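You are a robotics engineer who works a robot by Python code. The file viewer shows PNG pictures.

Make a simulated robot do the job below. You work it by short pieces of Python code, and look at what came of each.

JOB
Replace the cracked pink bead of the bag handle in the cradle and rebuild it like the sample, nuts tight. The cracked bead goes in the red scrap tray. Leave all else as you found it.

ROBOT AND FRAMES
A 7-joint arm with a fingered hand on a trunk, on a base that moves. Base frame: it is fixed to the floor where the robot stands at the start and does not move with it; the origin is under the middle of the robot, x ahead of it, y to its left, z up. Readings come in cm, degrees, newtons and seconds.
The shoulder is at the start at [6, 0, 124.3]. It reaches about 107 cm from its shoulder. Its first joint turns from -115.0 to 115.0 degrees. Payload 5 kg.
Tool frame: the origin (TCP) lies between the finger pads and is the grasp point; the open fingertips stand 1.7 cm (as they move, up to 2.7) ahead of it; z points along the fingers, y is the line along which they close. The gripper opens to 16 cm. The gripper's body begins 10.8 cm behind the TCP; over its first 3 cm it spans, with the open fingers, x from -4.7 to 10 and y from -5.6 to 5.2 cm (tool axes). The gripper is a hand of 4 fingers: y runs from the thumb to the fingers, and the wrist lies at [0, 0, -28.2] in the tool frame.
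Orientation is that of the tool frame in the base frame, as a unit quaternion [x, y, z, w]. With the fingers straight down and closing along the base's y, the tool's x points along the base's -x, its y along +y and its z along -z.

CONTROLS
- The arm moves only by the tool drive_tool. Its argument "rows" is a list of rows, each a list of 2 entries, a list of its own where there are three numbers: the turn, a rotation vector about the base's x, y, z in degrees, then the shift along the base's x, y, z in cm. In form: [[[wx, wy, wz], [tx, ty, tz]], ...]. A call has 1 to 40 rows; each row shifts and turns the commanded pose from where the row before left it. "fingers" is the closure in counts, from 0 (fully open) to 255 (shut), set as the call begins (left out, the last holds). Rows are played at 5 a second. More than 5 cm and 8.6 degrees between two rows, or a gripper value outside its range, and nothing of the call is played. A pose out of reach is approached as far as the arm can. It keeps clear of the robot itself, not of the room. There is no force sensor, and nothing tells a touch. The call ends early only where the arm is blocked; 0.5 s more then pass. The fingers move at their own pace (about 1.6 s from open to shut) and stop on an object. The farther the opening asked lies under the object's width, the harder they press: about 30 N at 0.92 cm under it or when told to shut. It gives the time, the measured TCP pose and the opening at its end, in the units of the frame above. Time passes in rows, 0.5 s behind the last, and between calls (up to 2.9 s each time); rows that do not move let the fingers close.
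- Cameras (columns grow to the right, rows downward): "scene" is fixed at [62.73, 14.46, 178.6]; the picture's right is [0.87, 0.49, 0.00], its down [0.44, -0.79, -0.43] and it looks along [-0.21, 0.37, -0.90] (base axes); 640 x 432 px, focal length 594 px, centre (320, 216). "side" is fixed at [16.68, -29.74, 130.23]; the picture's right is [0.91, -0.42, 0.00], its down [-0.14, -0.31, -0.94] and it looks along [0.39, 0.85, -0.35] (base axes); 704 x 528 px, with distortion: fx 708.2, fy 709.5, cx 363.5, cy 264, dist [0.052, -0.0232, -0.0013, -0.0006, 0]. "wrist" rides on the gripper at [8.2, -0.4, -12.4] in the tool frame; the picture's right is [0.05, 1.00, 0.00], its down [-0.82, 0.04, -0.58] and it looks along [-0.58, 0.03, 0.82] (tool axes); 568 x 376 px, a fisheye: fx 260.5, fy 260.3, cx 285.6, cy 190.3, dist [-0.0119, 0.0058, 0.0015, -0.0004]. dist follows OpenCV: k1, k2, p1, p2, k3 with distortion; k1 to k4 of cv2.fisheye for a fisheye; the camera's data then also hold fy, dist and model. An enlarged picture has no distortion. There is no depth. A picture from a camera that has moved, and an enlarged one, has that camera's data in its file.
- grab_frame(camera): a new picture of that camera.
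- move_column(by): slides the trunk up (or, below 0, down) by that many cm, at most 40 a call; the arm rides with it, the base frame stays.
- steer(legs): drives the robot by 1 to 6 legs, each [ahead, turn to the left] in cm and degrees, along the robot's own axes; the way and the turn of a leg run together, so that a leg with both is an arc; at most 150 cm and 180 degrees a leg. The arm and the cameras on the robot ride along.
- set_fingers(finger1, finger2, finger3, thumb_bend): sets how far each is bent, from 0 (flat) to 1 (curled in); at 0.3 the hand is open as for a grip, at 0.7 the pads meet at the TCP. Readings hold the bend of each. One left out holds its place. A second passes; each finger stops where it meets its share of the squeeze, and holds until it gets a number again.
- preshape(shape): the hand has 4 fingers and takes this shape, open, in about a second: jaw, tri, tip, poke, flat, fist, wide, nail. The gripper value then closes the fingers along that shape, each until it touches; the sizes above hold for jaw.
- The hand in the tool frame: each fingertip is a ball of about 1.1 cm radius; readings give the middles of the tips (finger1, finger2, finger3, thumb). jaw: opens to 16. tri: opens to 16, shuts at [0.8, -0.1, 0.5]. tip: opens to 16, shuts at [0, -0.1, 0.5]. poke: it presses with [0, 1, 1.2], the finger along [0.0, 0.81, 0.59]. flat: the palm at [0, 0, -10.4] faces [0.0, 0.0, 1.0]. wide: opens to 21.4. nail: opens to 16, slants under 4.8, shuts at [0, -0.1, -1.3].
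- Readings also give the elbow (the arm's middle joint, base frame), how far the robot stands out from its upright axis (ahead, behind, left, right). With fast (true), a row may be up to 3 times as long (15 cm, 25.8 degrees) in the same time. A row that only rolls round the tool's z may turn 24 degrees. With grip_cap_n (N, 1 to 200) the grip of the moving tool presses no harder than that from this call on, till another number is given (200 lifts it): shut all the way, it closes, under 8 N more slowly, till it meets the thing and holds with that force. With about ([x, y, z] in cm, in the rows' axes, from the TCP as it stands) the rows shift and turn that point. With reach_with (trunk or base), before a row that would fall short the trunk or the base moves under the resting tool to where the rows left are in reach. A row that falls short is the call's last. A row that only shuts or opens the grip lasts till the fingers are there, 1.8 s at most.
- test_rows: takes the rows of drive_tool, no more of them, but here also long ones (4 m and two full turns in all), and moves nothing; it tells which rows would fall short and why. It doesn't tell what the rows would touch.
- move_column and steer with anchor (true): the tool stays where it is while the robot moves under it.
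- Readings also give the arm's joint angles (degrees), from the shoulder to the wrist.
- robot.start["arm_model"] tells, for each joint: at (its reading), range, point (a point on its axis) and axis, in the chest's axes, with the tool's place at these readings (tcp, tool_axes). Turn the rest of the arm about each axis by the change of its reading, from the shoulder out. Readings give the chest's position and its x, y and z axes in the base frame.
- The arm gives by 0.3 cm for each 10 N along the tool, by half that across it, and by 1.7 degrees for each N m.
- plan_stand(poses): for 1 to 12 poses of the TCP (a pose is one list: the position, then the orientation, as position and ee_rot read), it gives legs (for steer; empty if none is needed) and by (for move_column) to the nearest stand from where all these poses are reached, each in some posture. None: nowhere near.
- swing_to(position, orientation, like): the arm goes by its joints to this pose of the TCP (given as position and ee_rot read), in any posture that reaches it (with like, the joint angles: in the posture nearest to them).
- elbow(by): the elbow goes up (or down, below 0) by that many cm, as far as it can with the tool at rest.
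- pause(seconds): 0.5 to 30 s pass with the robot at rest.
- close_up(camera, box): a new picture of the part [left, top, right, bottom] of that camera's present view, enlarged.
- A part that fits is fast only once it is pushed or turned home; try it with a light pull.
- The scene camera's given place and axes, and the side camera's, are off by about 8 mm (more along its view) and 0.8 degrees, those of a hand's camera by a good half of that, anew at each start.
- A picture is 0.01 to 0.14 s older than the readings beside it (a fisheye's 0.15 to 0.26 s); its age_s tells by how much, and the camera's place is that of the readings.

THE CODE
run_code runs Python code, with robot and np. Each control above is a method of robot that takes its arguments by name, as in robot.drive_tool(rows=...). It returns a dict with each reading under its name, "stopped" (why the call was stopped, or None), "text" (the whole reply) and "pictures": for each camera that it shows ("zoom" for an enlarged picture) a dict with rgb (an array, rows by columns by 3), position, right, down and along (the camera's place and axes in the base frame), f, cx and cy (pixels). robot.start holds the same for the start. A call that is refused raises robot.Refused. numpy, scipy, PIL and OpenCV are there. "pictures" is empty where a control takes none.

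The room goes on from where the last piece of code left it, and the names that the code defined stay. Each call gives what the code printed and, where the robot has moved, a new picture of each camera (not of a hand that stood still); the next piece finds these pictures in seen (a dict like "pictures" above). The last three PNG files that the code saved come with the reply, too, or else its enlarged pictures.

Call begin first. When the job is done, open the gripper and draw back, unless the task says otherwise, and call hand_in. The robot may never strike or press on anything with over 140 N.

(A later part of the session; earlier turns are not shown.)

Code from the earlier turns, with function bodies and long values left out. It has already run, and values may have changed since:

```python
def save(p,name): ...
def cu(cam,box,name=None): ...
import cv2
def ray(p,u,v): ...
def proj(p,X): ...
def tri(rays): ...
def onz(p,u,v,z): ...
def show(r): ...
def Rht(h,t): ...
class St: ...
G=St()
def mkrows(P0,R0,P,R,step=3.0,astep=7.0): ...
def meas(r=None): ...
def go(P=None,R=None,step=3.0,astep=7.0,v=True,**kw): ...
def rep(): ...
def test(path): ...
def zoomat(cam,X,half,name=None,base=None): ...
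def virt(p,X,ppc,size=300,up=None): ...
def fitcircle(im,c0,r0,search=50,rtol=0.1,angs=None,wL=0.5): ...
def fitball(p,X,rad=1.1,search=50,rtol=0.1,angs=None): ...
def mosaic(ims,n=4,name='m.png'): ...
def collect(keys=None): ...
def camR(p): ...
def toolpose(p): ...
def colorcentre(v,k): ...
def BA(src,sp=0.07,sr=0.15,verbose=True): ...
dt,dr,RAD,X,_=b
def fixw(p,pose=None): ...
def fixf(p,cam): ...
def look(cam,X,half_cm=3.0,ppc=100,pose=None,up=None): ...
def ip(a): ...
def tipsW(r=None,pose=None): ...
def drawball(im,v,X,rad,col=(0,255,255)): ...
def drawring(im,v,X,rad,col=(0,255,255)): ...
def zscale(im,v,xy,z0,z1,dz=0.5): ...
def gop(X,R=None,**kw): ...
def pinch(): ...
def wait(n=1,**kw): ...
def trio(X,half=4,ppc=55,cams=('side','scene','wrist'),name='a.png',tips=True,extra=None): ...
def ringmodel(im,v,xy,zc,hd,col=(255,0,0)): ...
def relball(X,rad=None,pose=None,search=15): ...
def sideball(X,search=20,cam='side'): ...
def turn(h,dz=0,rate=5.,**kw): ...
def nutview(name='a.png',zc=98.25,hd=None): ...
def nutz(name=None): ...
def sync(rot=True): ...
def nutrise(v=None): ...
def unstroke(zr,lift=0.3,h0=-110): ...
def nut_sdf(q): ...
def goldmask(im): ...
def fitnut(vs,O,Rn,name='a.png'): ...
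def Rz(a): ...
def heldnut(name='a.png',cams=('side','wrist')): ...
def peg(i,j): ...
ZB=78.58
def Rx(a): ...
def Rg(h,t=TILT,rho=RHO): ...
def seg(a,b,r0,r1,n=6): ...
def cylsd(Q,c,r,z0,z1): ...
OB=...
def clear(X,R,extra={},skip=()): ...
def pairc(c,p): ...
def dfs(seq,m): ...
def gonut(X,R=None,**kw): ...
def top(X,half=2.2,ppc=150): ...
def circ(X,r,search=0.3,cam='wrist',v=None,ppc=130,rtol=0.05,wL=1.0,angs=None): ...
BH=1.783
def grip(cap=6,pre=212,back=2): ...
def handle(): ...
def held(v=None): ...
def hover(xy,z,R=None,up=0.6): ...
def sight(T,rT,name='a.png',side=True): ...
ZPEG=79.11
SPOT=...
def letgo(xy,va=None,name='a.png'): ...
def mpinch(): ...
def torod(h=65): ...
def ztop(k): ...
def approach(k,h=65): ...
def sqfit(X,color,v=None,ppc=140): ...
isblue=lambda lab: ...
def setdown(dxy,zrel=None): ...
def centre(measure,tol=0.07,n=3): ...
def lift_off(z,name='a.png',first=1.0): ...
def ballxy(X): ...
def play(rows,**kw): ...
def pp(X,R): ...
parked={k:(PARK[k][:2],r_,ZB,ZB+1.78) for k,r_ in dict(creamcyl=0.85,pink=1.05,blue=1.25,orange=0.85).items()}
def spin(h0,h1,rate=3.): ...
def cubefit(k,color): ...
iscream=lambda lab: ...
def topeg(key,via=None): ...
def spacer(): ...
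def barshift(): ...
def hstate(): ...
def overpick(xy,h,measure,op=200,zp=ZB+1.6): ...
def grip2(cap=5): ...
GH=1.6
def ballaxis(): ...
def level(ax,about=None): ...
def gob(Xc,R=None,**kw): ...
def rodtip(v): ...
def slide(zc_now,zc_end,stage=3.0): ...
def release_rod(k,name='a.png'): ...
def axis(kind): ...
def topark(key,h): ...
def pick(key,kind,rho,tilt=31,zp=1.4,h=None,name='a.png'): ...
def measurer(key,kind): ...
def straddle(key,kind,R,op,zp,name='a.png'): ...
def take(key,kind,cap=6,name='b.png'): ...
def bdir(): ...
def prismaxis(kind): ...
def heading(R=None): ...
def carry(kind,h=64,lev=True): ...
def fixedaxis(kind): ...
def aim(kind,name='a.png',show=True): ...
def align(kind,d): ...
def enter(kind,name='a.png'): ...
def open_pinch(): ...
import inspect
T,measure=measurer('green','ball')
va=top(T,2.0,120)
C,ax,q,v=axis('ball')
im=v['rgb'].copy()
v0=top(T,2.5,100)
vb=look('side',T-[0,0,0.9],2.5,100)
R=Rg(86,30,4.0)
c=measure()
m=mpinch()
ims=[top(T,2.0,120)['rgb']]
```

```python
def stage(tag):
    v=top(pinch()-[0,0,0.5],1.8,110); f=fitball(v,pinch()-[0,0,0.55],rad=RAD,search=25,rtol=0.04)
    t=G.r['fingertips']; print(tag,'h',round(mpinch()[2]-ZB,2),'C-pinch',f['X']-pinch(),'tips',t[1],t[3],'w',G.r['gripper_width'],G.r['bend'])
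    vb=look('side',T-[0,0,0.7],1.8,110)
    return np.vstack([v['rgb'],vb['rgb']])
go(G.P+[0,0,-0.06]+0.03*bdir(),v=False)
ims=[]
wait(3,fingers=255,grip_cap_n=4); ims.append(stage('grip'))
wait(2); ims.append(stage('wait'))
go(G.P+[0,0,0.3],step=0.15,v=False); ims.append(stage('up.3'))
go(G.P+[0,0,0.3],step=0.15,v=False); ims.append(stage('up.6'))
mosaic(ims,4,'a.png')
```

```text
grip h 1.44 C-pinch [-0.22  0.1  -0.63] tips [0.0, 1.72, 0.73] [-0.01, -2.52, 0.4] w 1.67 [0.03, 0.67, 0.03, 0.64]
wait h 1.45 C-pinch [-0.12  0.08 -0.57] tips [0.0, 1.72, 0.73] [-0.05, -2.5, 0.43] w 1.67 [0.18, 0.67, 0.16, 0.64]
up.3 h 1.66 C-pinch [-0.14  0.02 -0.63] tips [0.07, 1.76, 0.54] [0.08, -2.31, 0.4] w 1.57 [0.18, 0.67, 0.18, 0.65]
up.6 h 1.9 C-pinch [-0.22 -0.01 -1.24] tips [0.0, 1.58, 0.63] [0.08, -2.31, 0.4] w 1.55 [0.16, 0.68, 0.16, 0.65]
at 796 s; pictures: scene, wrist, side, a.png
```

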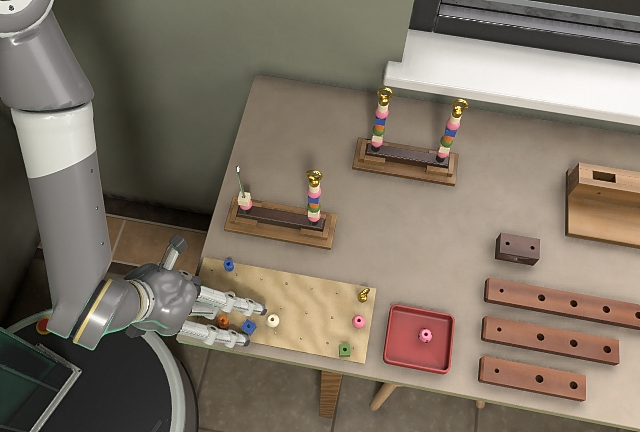

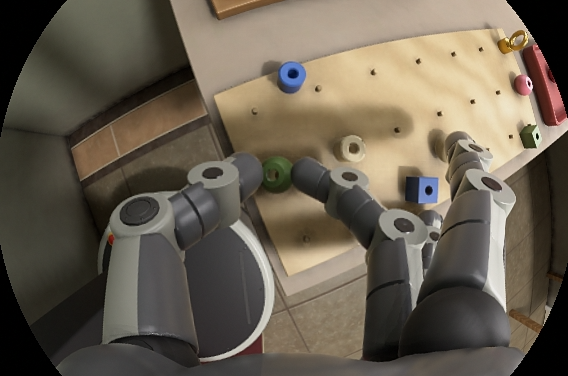

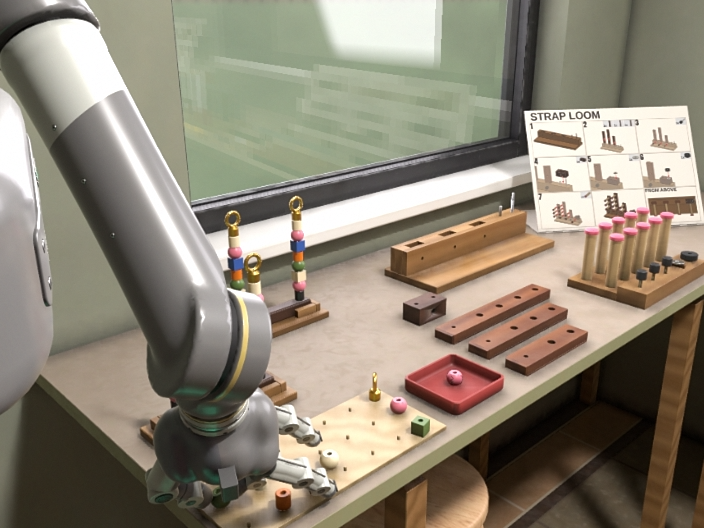

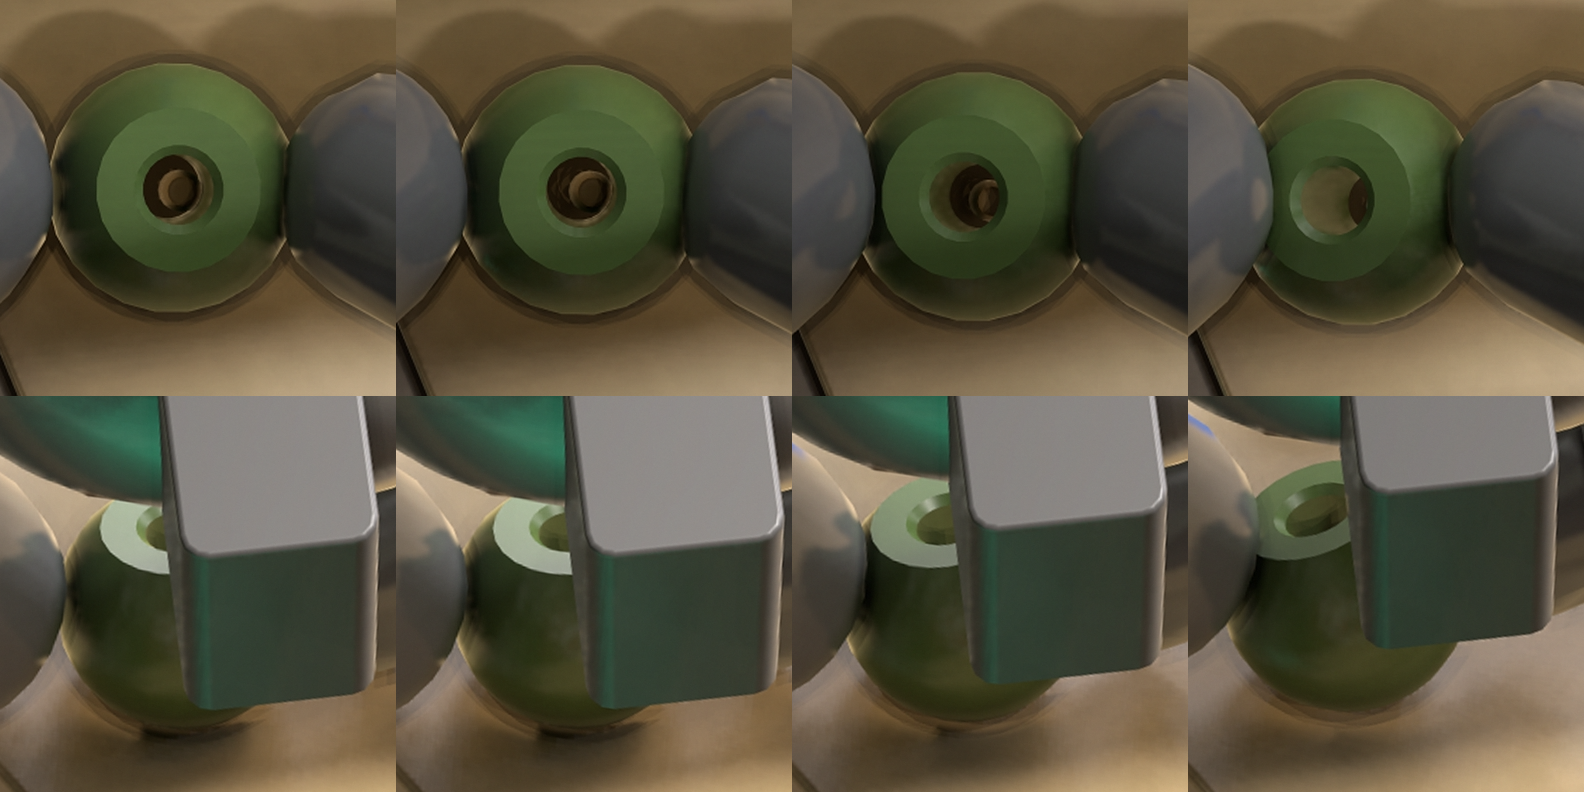

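```python
wait(2,fingers=206); go(G.P+[0,0,1.2],step=0.3,v=False); wait(1); rep()
print('ball',measure())
Xg=np.r_[T[:2],ZB+1.33]
print(OB)
for skip in ((),('creamcyl',)):
  for t,rho in ((30,4),(27,4),(24,4),(33,4),(27,6)):
    print(skip,t,rho,[(h,)+tuple(round(x,2) if not isinstance(x,str) else x for x in clear(Xg,Rg(h,t,rho),parked,skip=skip+('top',))) for h in (86,92,98,104,110,116,122,128,134)])
v0=top(T,2.5,100); vb=look('side',T-[0,0,0.9],2.5,100); mosaic([v0['rgb'],vb['rgb']],2,'a.png')
```

```text
t 798.5 P [29.44 33.92 82.03] err [-0.12  0.02 -0.12] rerr [ 0.07 -0.1   0.18] w 2.94 tips [0.07, 2.51, 0.68] [-0.03, -2.77, 0.43] q [-81.0, 80.7, -27.5, 127.7, 132.0, 74.8, -92.1]
ball [29.55 34.06 79.47]
{'cream': ([42.46, 35.63], 1.05, 78.58, 80.36), 'green': ([55.49, 37.18], 1.25, 78.58, 80.36), 'blue': ([30.59, 40.34], 0.85, 78.58, 80.36), 'rodR': (array([39.83, 54.41]), 1.3, 78.0, 99.6), 'rodL': (array([28.09, 50.46]), 1.3, 78.0, 97)}
() 30 4 [(86, np.float64(0.22), 'creamcyl'), (92, np.float64(-0.42), 'blue'), (98, np.float64(-0.98), 'blue'), (104, np.float64(-0.94), 'blue'), (110, np.float64(-0.92), 'blue'), (116, np.float64(-0.69), 'cream'), (122, np.float64(-0.52), 'creamcyl'), (128, np.float64(-0.52), 'creamcyl'), (134, np.float64(-0.43), 'creamcyl')]
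() 27 4 [(86, np.float64(0.21), 'creamcyl'), (92, np.float64(-0.42), 'blue'), (98, np.float64(-0.97), 'blue'), (104, np.float64(-0.77), 'blue'), (110, np.float64(-0.72), 'blue'), (116, np.float64(-0.69), 'cream'), (122, np.float64(-0.49), 'creamcyl'), (128, np.float64(-0.49), 'creamcyl'), (134, np.float64(-0.38), 'creamcyl')]
() 24 4 [(86, np.float64(0.21), 'creamcyl'), (92, np.float64(-0.42), 'blue'), (98, np.float64(-0.98), 'blue'), (104, np.float64(-0.77), 'blue'), (110, np.float64(-0.59), 'creamcyl'), (116, np.float64(-0.69), 'cream'), (122, np.float64(-0.47), 'creamcyl'), (128, np.float64(-0.46), 'creamcyl'), (134, np.float64(-0.33), 'creamcyl')]
() 33 4 [(86, np.float64(0.16), 'orange'), (92, np.float64(-0.43), 'blue'), (98, np.float64(-1.14), 'blue'), (104, np.float64(-1.14), 'blue'), (110, np.float64(-1.1), 'blue'), (116, np.float64(-0.83), 'cream'), (122, np.float64(-0.56), 'cream'), (128, np.float64(-0.56), 'creamcyl'), (134, np.float64(-0.49), 'creamcyl')]
() 27 6 [(86, np.float64(0.26), 'creamcyl'), (92, np.float64(-0.3), 'blue'), (98, np.float64(-0.94), 'blue'), (104, np.float64(-0.85), 'blue'), (110, np.float64(-0.58), 'creamcyl'), (116, np.float64(-0.73), 'cream'), (122, np.float64(-0.47), 'creamcyl'), (128, np.float64(-0.37), 'creamcyl'), (134, np.float64(-0.3), 'creamcyl')]
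('creamcyl',) 30 4 [(86, np.float64(0.26), 'orange'), (92, np.float64(-0.42), 'blue'), (98, np.float64(-0.98), 'blue'), (104, np.float64(-0.94), 'blue'), (110, np.float64(-0.92), 'blue'), (116, np.float64(-0.69), 'cream'), (122, np.float64(-0.39), 'cream'), (128, np.float64(0.57), 'cream'), (134, np.float64(0.64), 'top')]
('creamcyl',) 27 4 [(86, np.float64(0.36), 'orange'), (92, np.float64(-0.42), 'blue'), (98, np.float64(-0.97), 'blue'), (104, np.float64(-0.77), 'blue'), (110, np.float64(-0.72), 'blue'), (116, np.float64(-0.69), 'cream'), (122, np.float64(-0.2), 'cream'), (128, np.float64(0.81), 'cream'), (134, np.float64(0.81), 'top')]
('creamcyl',) 24 4 [(86, np.float64(0.45), 'orange'), (92, np.float64(-0.42), 'blue'), (98, np.float64(-0.98), 'blue'), (104, np.float64(-0.77), 'blue'), (110, np.float64(-0.54), 'cream'), (116, np.float64(-0.69), 'cream'), (122, np.float64(0.0), 'cream'), (128, np.float64(0.95), 'cream'), (134, np.float64(0.99), 'top')]
('creamcyl',) 33 4 [(86, np.float64(0.16), 'orange'), (92, np.float64(-0.43), 'blue'), (98, np.float64(-1.14), 'blue'), (104, np.float64(-1.14), 'blue'), (110, np.float64(-1.1), 'blue'), (116, np.float64(-0.83), 'cream'), (122, np.float64(-0.56), 'cream'), (128, np.float64(0.35), 'cream'), (134, np.float64(0.46), 'top')]
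('creamcyl',) 27 6 [(86, np.float64(0.49), 'orange'), (92, np.float64(-0.3), 'blue'), (98, np.float64(-0.94), 'blue'), (104, np.float64(-0.85), 'blue'), (110, np.float64(-0.43), 'blue'), (116, np.float64(-0.73), 'cream'), (122, np.float64(-0.1), 'cream'), (128, np.float64(0.83), 'cream'), (134, np.float64(1.15), 'top')]
at 799 s; pictures: scene, wrist, side, a.png
```

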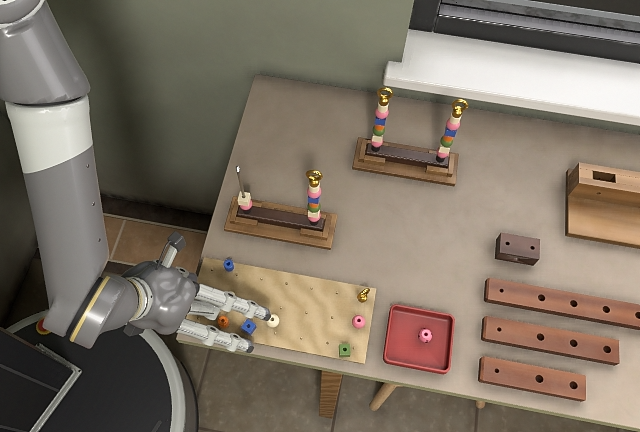

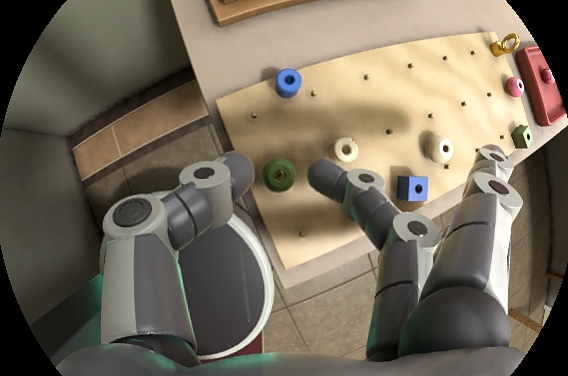

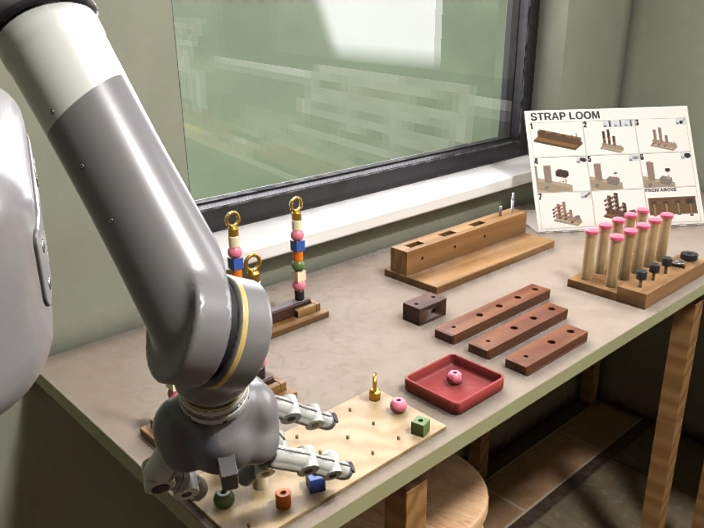

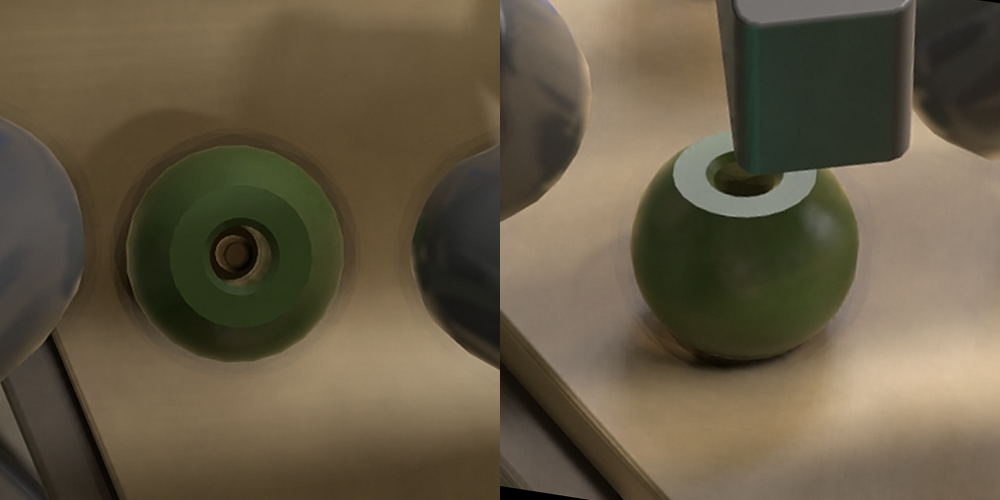

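```python
Xc=np.r_[peg(1,1)[:2],ZB+1.68]
pk={**parked,'greenball':(T[:2],1.14,ZB,ZB+BH)}
print('pick cyl',[(h,)+tuple(clear(Xc,Rg(h,31,0.8),pk,skip=('creamcyl',))) for h in (50,55,60,65,70,75,80)])
for ij in ((2,4),(1,4),(0,4),(0,3)):
    X=np.r_[peg(*ij)[:2],ZB+1.68]
    print(ij,X[:2],[(h,round(clear(X,Rg(h,31,0.8),pk,skip=('creamcyl','top'))[0],2)) for h in (55,65,75)])
    p2={**parked,'creamcyl':(X[:2],0.85,ZB,ZB+BH)}
    print('   green',clear(Xg,Rg(128,27,4),p2,skip=('top',)),'orange',clear(np.r_[peg(2,1)[:2],ZB+1.68],Rg(65,31,.8),p2,skip=('orange',)),'blue',clear(np.r_[peg(2,2)[:2],ZB+1.68],Rg(85,31,.8),p2,skip=('orange','blue')),'pink',clear(np.r_[peg(1,6)[:2],ZB+1.45],Rg(82,31,-3),p2,skip=('pink',)))
Xh=np.r_[T[:2],ZB+7]
test([pp(Xh,Rg(86,30,4)),pp(Xh,Rg(128,27,4)),pp(Xg,Rg(128,27,4))])
```

```text
pick cyl [(50, np.float64(0.1497641011756079), 'orange'), (55, np.float64(0.2278937577625444), 'orange'), (60, np.float64(0.28892898833888836), 'greenball'), (65, np.float64(0.2236766223979132), 'greenball'), (70, np.float64(0.1096021725652061), 'greenball'), (75, np.float64(-0.12202280719331227), 'greenball'), (80, np.float64(-0.2925153798197353), 'greenball')]
(2, 4) [48.11 35.62] [(55, np.float64(0.27)), (65, np.float64(0.18)), (75, np.float64(-0.07))]
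   green (np.float64(0.8102670822425324), 'cream') orange (np.float64(0.7634079084170962), 'blue') blue (np.float64(0.9967861394808994), 'cream') pink (np.float64(0.12486664755844001), 'top')
(1, 4) [46.66 39.86] [(55, np.float64(1.38)), (65, np.float64(1.24)), (75, np.float64(0.89))]
   green (np.float64(0.8102670822425324), 'cream') orange (np.float64(0.7634079084170962), 'blue') blue (np.float64(0.9967861394808994), 'cream') pink (np.float64(0.12486664755844001), 'top')
(0, 4) [45.21 44.1 ] [(55, np.float64(0.4)), (65, np.float64(-0.73)), (75, np.float64(-1.21))]
   green (np.float64(0.8102670822425324), 'cream') orange (np.float64(0.7634079084170962), 'blue') blue (np.float64(0.9967861394808994), 'cream') pink (np.float64(0.12486664755844001), 'top')
(0, 3) [40.96 42.67] [(55, np.float64(0.4)), (65, np.float64(0.4)), (75, np.float64(0.4))]
   green (np.float64(0.8102670822425324), 'cream') orange (np.float64(0.7634079084170962), 'blue') blue (np.float64(0.9967861394808994), 'cream') pink (np.float64(0.12486664755844001), 'top')
every row is in reach
fingertips at the last pose, as now bent (base frame): [[38.4, 42.8, 83.7], [31.6, 35.7, 79.8], [41.8, 38.6, 81.1], [27.4, 32.4, 79.7]]
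at 799 s; pictures: scene, wrist, side
```

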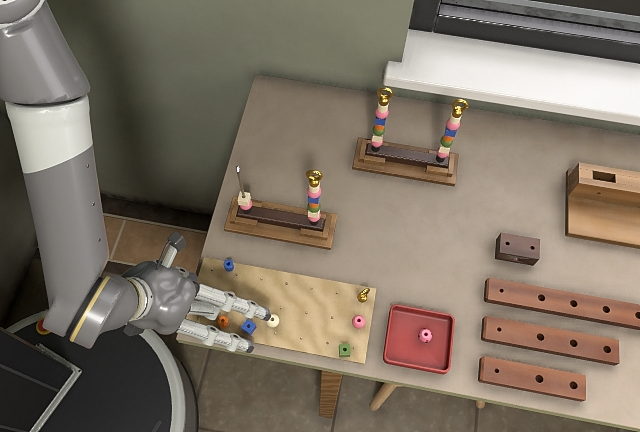

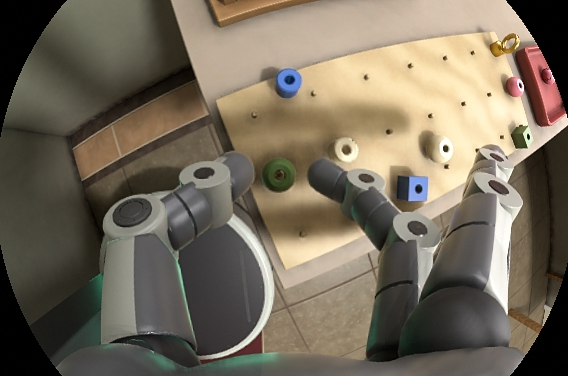

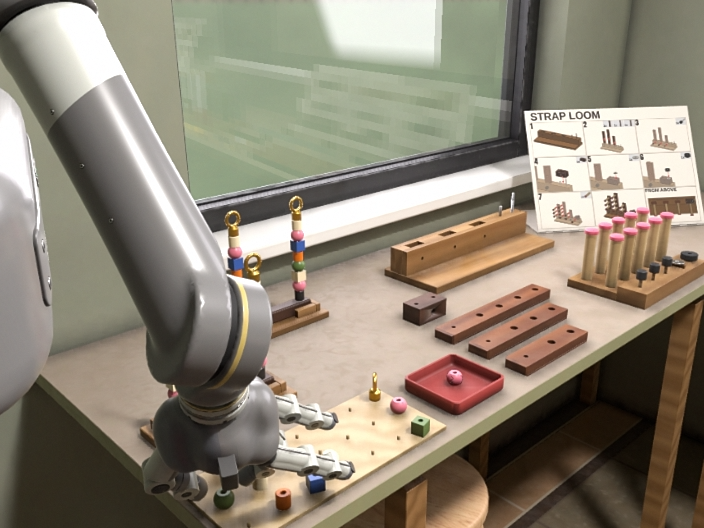

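```python
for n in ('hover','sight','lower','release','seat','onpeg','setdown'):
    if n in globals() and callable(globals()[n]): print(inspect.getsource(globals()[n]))
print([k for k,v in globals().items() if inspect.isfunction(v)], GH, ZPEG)
go(G.P+[0,0,3],step=0.8,v=False)
gop([*peg(1,1)[:2],ZB+6],Rg(60,31,0.8),step=1.2,astep=5,v=False)
straddle('creamcyl','cyl',Rg(60,31,0.8),215,1.72)
```

```text
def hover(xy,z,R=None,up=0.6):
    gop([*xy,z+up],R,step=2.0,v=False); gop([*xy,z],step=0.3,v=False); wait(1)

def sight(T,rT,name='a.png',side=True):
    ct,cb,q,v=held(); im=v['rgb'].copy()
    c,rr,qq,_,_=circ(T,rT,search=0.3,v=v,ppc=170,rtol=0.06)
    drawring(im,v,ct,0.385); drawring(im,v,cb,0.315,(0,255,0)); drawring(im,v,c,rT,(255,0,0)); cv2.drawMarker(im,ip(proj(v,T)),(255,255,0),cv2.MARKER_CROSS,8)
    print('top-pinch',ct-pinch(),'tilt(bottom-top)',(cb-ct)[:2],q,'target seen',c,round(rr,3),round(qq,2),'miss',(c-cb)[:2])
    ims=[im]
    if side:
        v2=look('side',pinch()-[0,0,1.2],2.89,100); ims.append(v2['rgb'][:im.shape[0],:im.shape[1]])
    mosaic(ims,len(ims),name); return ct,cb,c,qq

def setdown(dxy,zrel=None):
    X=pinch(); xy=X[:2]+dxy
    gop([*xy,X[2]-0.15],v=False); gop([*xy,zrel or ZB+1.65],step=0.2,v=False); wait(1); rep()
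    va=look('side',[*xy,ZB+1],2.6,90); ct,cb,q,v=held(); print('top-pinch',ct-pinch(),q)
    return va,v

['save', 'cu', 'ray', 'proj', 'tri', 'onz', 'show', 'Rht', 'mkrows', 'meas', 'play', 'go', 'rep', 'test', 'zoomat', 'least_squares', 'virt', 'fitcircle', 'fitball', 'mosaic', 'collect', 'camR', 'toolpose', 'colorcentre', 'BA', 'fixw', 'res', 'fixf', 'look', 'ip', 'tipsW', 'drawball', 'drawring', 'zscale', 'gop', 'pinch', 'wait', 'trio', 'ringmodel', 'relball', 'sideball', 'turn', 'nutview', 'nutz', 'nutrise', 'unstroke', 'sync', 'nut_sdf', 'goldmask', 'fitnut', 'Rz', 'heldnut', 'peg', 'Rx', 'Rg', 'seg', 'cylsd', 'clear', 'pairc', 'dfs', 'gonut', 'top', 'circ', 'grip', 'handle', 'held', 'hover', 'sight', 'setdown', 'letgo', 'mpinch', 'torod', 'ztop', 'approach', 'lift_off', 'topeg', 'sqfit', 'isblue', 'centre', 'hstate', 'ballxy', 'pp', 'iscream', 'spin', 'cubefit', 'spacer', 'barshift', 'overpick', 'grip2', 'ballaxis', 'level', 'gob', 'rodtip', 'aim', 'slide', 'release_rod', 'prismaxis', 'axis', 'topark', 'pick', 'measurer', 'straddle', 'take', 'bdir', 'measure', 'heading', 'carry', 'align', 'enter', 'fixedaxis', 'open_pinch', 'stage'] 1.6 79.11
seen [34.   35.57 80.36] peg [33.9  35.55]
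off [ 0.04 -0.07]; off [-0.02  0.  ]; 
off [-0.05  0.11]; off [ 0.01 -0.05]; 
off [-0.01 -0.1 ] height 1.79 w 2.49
at 808 s; pictures: scene, wrist, side, a.png
```

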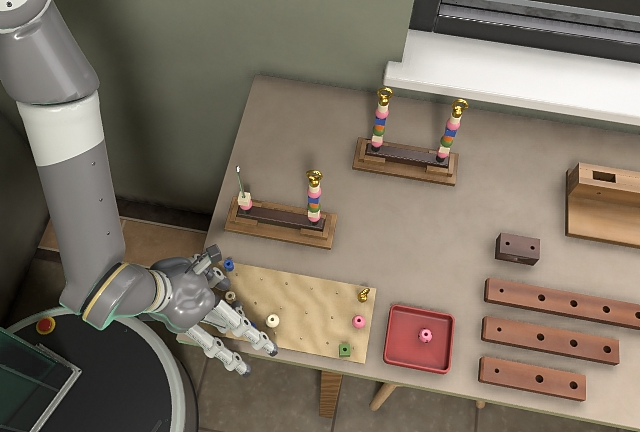

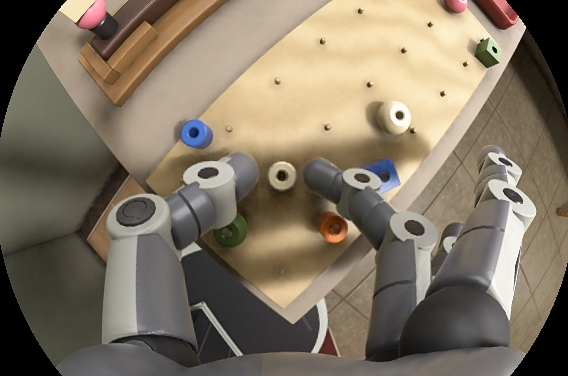

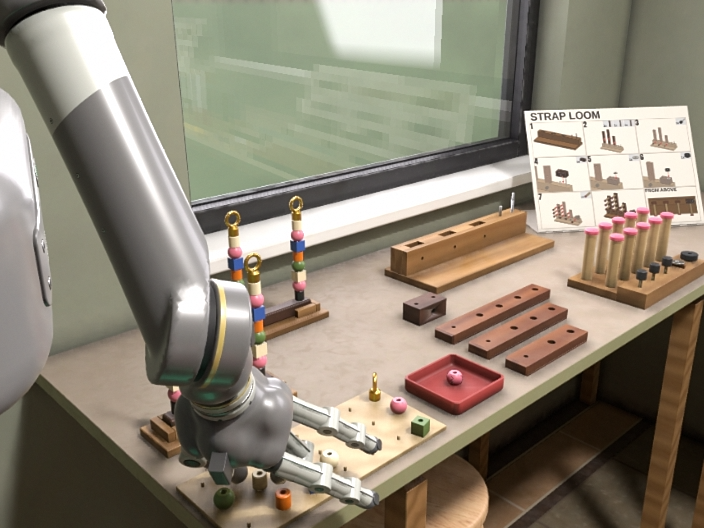

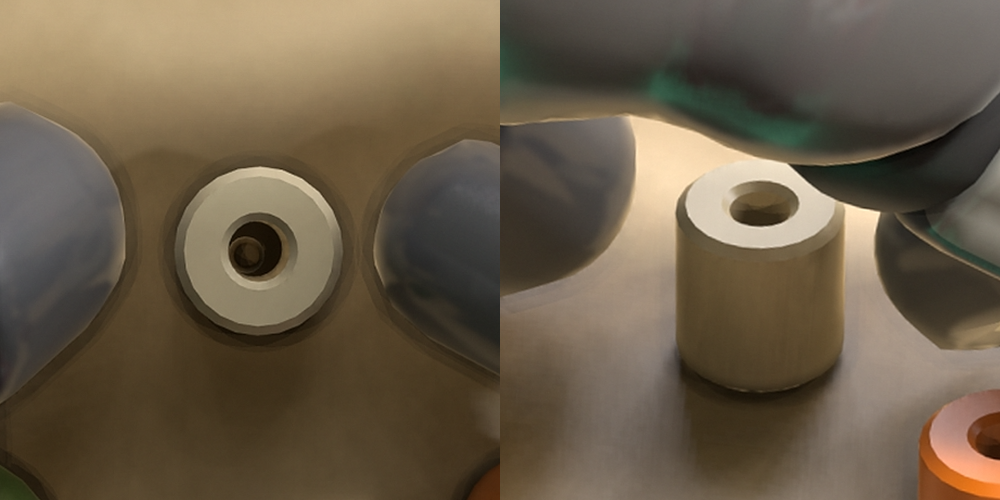

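```python
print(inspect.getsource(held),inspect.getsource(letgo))
T,measure=measurer('creamcyl','cyl')
go(G.P+np.r_[-0.01,-0.08,-0.13]+0.07*bdir(),step=0.1,v=False); wait(1)
print('off',(measure()-pinch())[:2],'height',round(mpinch()[2]-ZB,2))
v0=top(T,2.5,100); mosaic([v0['rgb']],1,'a.png')
```

```text
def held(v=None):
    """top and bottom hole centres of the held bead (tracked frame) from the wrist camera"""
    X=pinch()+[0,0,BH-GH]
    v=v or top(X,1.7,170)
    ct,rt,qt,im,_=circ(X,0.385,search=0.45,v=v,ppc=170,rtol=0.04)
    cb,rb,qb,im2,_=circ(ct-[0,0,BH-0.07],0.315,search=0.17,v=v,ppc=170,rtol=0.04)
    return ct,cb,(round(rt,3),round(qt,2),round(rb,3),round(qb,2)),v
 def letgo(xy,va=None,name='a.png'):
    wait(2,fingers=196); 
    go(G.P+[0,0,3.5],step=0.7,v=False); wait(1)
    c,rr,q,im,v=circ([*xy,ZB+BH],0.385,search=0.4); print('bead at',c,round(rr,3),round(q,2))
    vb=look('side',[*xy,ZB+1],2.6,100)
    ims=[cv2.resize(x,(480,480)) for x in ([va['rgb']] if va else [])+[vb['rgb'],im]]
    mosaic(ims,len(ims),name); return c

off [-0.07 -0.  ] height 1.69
at 809 s; pictures: scene, wrist, side, a.png
```

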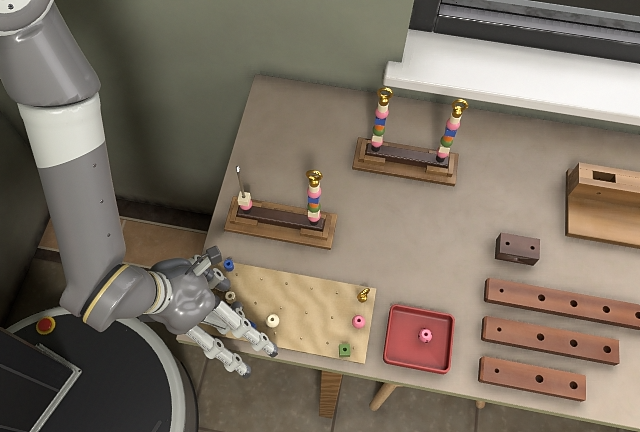

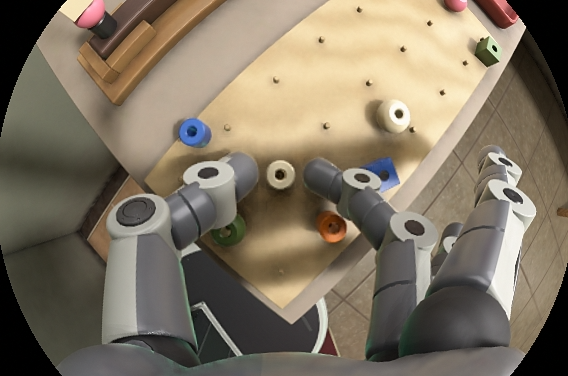

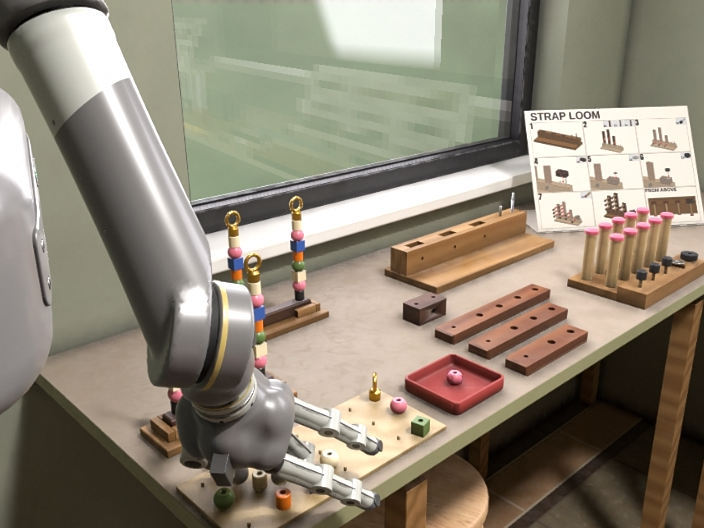

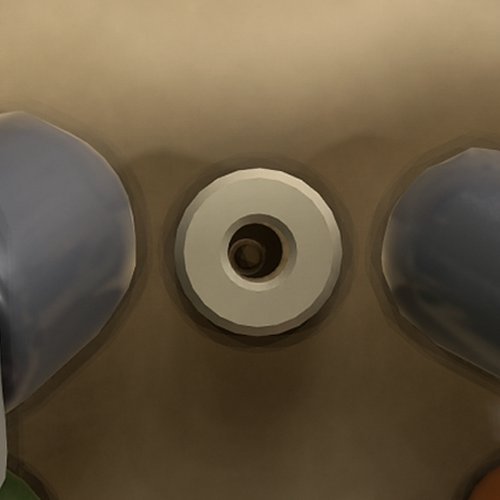

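```python
take('creamcyl','cyl')
```

```text
grip w 1.1 tips [[3.0, 10.66, -0.18], [0.03, 1.44, 0.56], [-3.0, 10.65, -0.04], [-0.03, -1.99, 0.4]] [0.17, 0.68, 0.16, 0.67]
centre-pinch [-0.2   0.09 -0.79] axis [-0.02  0.01  1.  ] (np.float64(0.94), 19.2) [[2.96, 12.12, -1.2], [0.0, 1.35, 0.63], [-2.98, 10.62, 0.04], [0.09, -2.1, 0.61]]
at 814 s; pictures: scene, wrist, side, b.png
```

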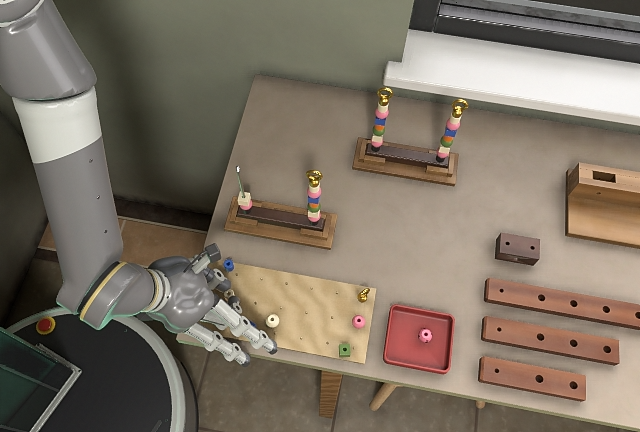

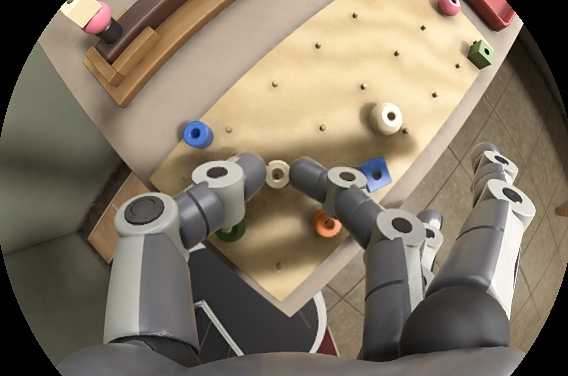

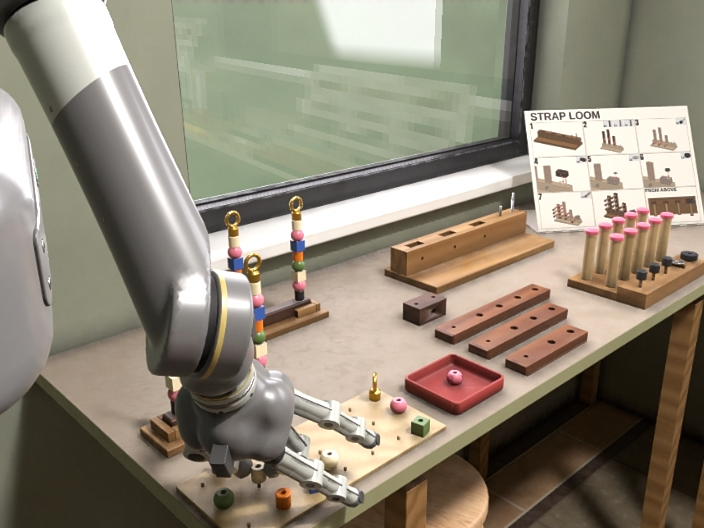

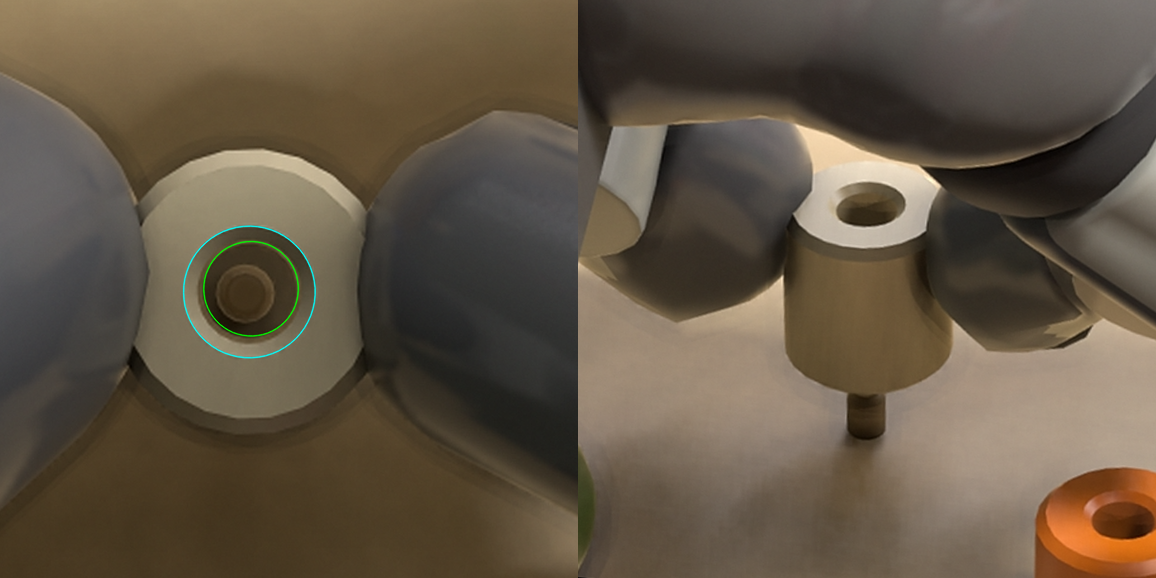

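```python
GH=1.68
go(G.P+[0,0,3.2],step=0.6,v=False)
pk=peg(1,4)[:2]
dpin=np.array([-0.2,0.09])
gop([*(pk-dpin),pinch()[2]],step=1.5,v=False)
hover(pk-dpin,ZPEG+0.5+GH); rep(); print(sync())
ct,cb,c,qq=sight([*pk,ZPEG-0.1],0.18)
```

```text
t 820.1 P [46.74 39.58 81.52] err [-0.03  0.05 -0.2 ] rerr [ 0.   -0.07  0.26] w 13.09 tips [0.0, 1.35, 0.63] [0.09, -2.1, 0.61] q [-66.4, 77.9, -27.3, 107.1, 133.6, 49.3, -62.5]
(array([-0.01,  0.  , -0.14]), array([-0.05, -0.04,  0.26]))
top-pinch [-0.22  0.1   0.1 ] tilt(bottom-top) [ 0.04 -0.02] (np.float64(0.386), np.float64(0.94), np.float64(0.321), np.float64(0.62)) target seen [46.68 39.86 79.01] 0.2 1.0 miss [0.01 0.01]
at 820 s; pictures: scene, wrist, side, a.png
```

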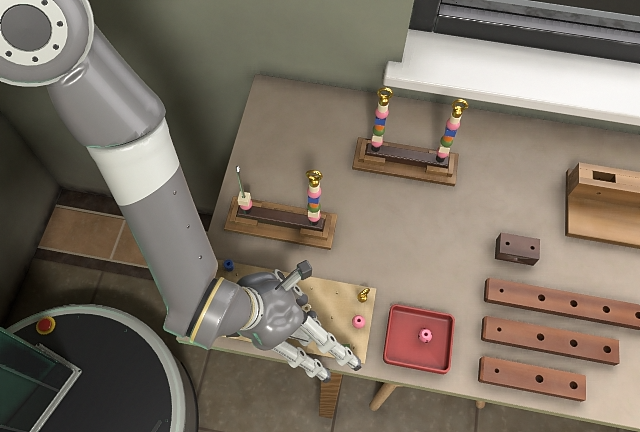

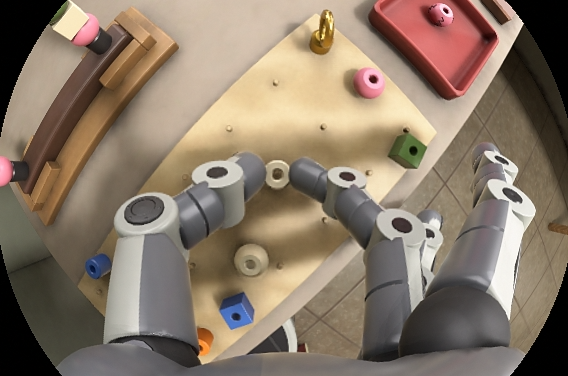

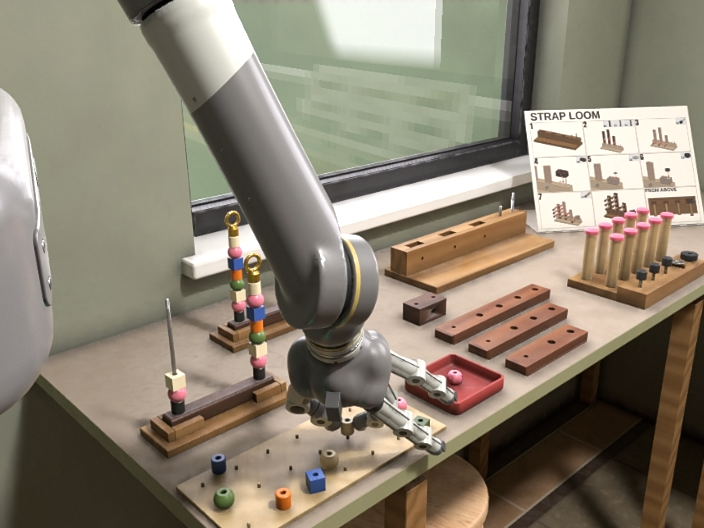

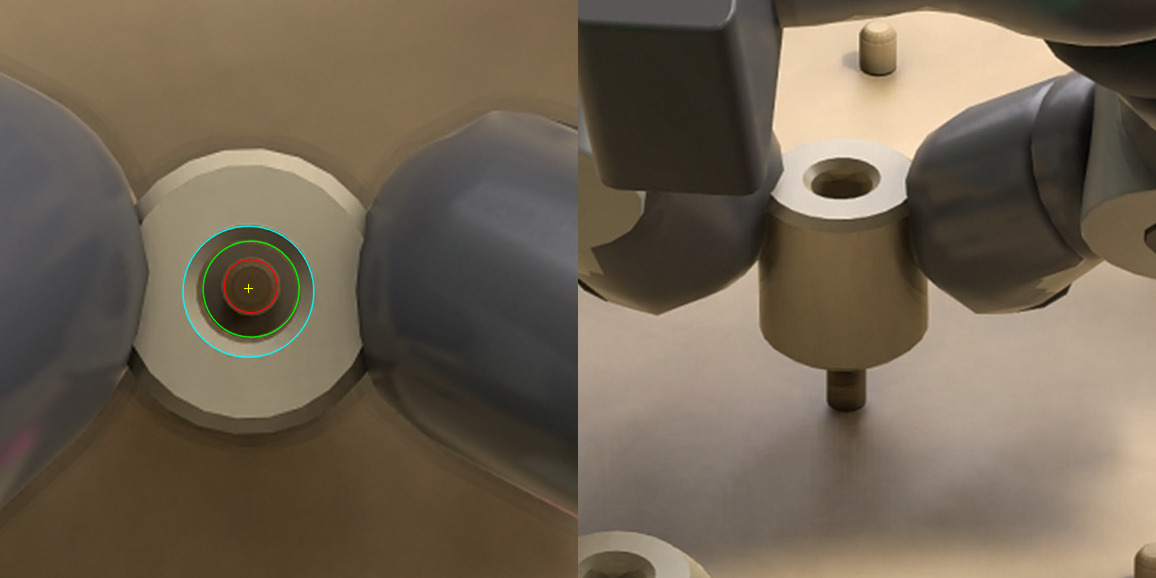

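```python
va,v=setdown(np.zeros(2),ZB+1.82)
c=letgo(pk,va)
SPOT['creamcyl']=((1,4),62); parked['creamcyl']=(c[:2],0.85,ZB,ZB+BH)
```

```text
t 821.9 P [46.74 39.52 80.79] err [-0.02 -0.01 -0.04] rerr [-0.08  0.01  0.37] w 13.09 tips [0.0, 1.35, 0.63] [0.09, -2.1, 0.61] q [-66.4, 78.8, -27.2, 106.5, 134.0, 49.5, -62.7]
top-pinch [-0.22  0.1   0.1 ] (np.float64(0.386), np.float64(0.97), np.float64(0.309), np.float64(0.91))
bead at [46.62 39.84 80.36] 0.387 0.97
at 825 s; pictures: scene, wrist, side, a.png
```

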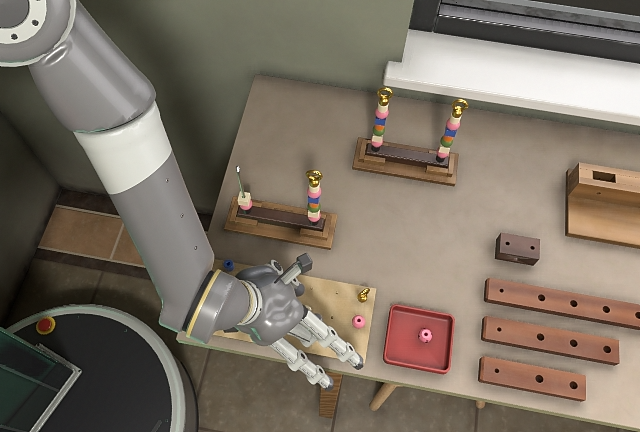

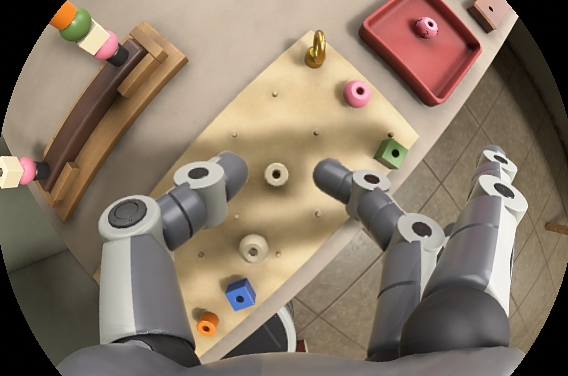

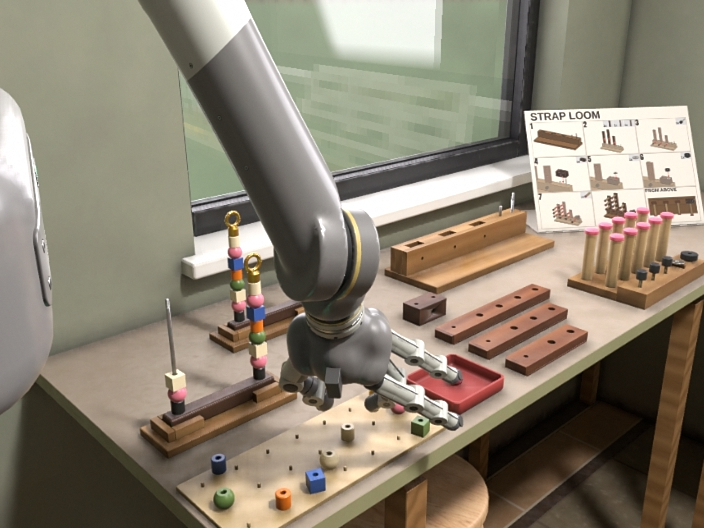

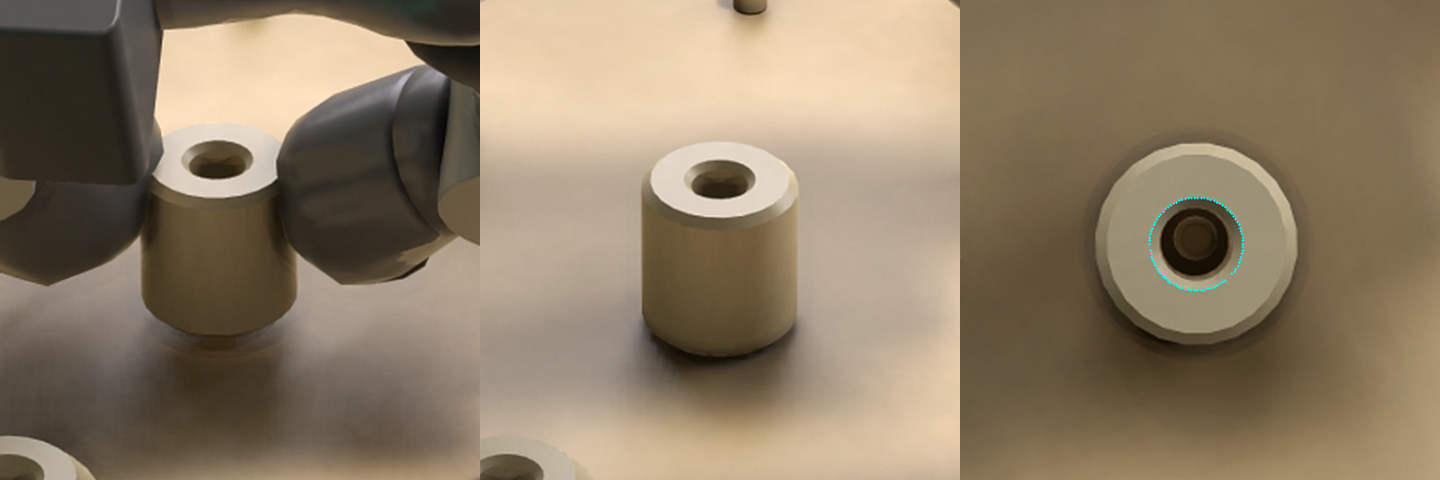

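```python
T,measure=measurer('green','ball')
go(G.P+[0,0,1.5],step=0.8,v=False)
gop([*T[:2],ZB+7],Rg(80,28,4),step=2,astep=5,v=False)
gop([*T[:2],ZB+7],Rg(127,28,4),step=2,astep=5); print(G.r['elbow'])
straddle('green','ball',Rg(127,28,4),207,1.6)
print(G.r['fingertips'])
```

```text
t 831.1 P [29.97 33.98 86.08] err [0.17 0.04 0.06] rerr [-0.04 -0.04  0.07] w 3.66 tips [-0.01, 2.92, 0.62] [0.0, -3.07, 0.39] q [-73.3, 73.8, -34.6, 121.0, 93.6, 73.6, -109.6]
[19.02, 36.0, 144.01]
seen [29.59 34.08 79.47] peg [29.65 34.12]
off [-0.09 -0.02]; off [ 0.01 -0.01]; 
off [ 0.01 -0.  ]; 
off [0.03 0.09] height 1.67 w 3.08
[[3.03, 12.49, -1.48], [-0.05, 2.46, 0.65], [-2.96, 12.27, -1.33], [0.03, -2.77, 0.43]]
at 838 s; pictures: scene, wrist, side, a.png
```

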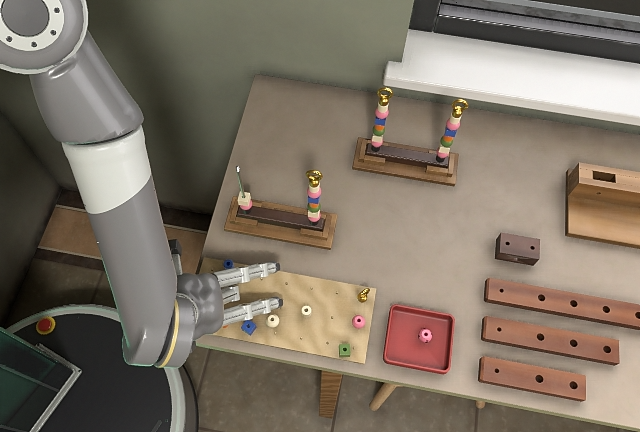

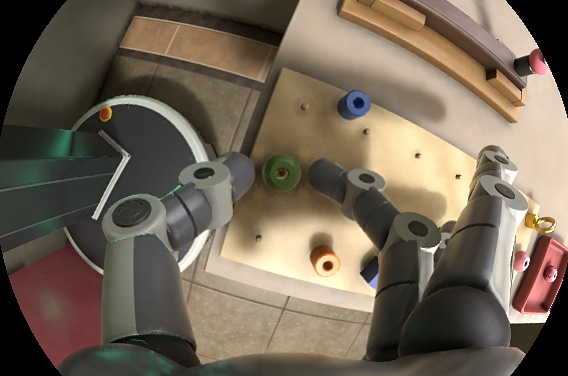

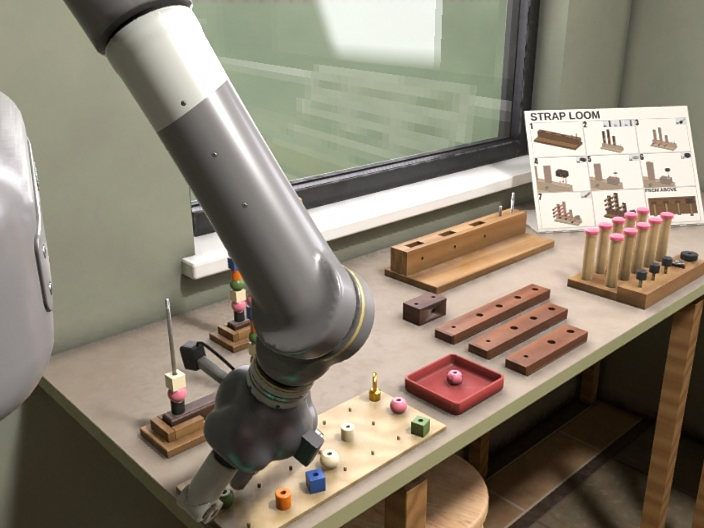

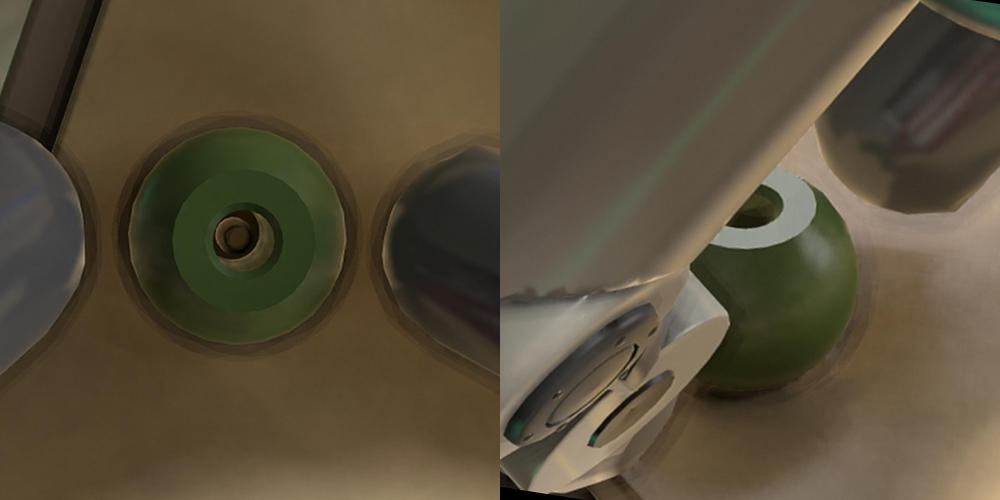

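```python
fw=np.cross([0,0,1],bdir())
go(G.P+0.09*fw+0.02*bdir()+[0,0,-0.15],step=0.1,v=False); wait(1)
m=mpinch(); print(m[2]-ZB); go(G.P+[0,0,ZB+1.36-m[2]],step=0.08,v=False); wait(1); rep()
print('off',(measure()-pinch())[:2],'height',round(mpinch()[2]-ZB,2))
v0=top(T,2.5,100); vb=look('side',T-[0,0,0.9],2.5,100); mosaic([v0['rgb'],vb['rgb']],2,'a.png')
```

```text
1.3490092813467527
t 839.6 P [29.57 34.04 80.35] err [-0.07  0.07 -0.26] rerr [-0.08 -0.12  0.  ] w 3.08 tips [-0.05, 2.46, 0.65] [0.03, -2.77, 0.43] q [-71.8, 81.3, -31.5, 115.2, 98.5, 73.2, -111.2]
off [ 0.08 -0.07] height 1.39
at 840 s; pictures: scene, wrist, side, a.png
```

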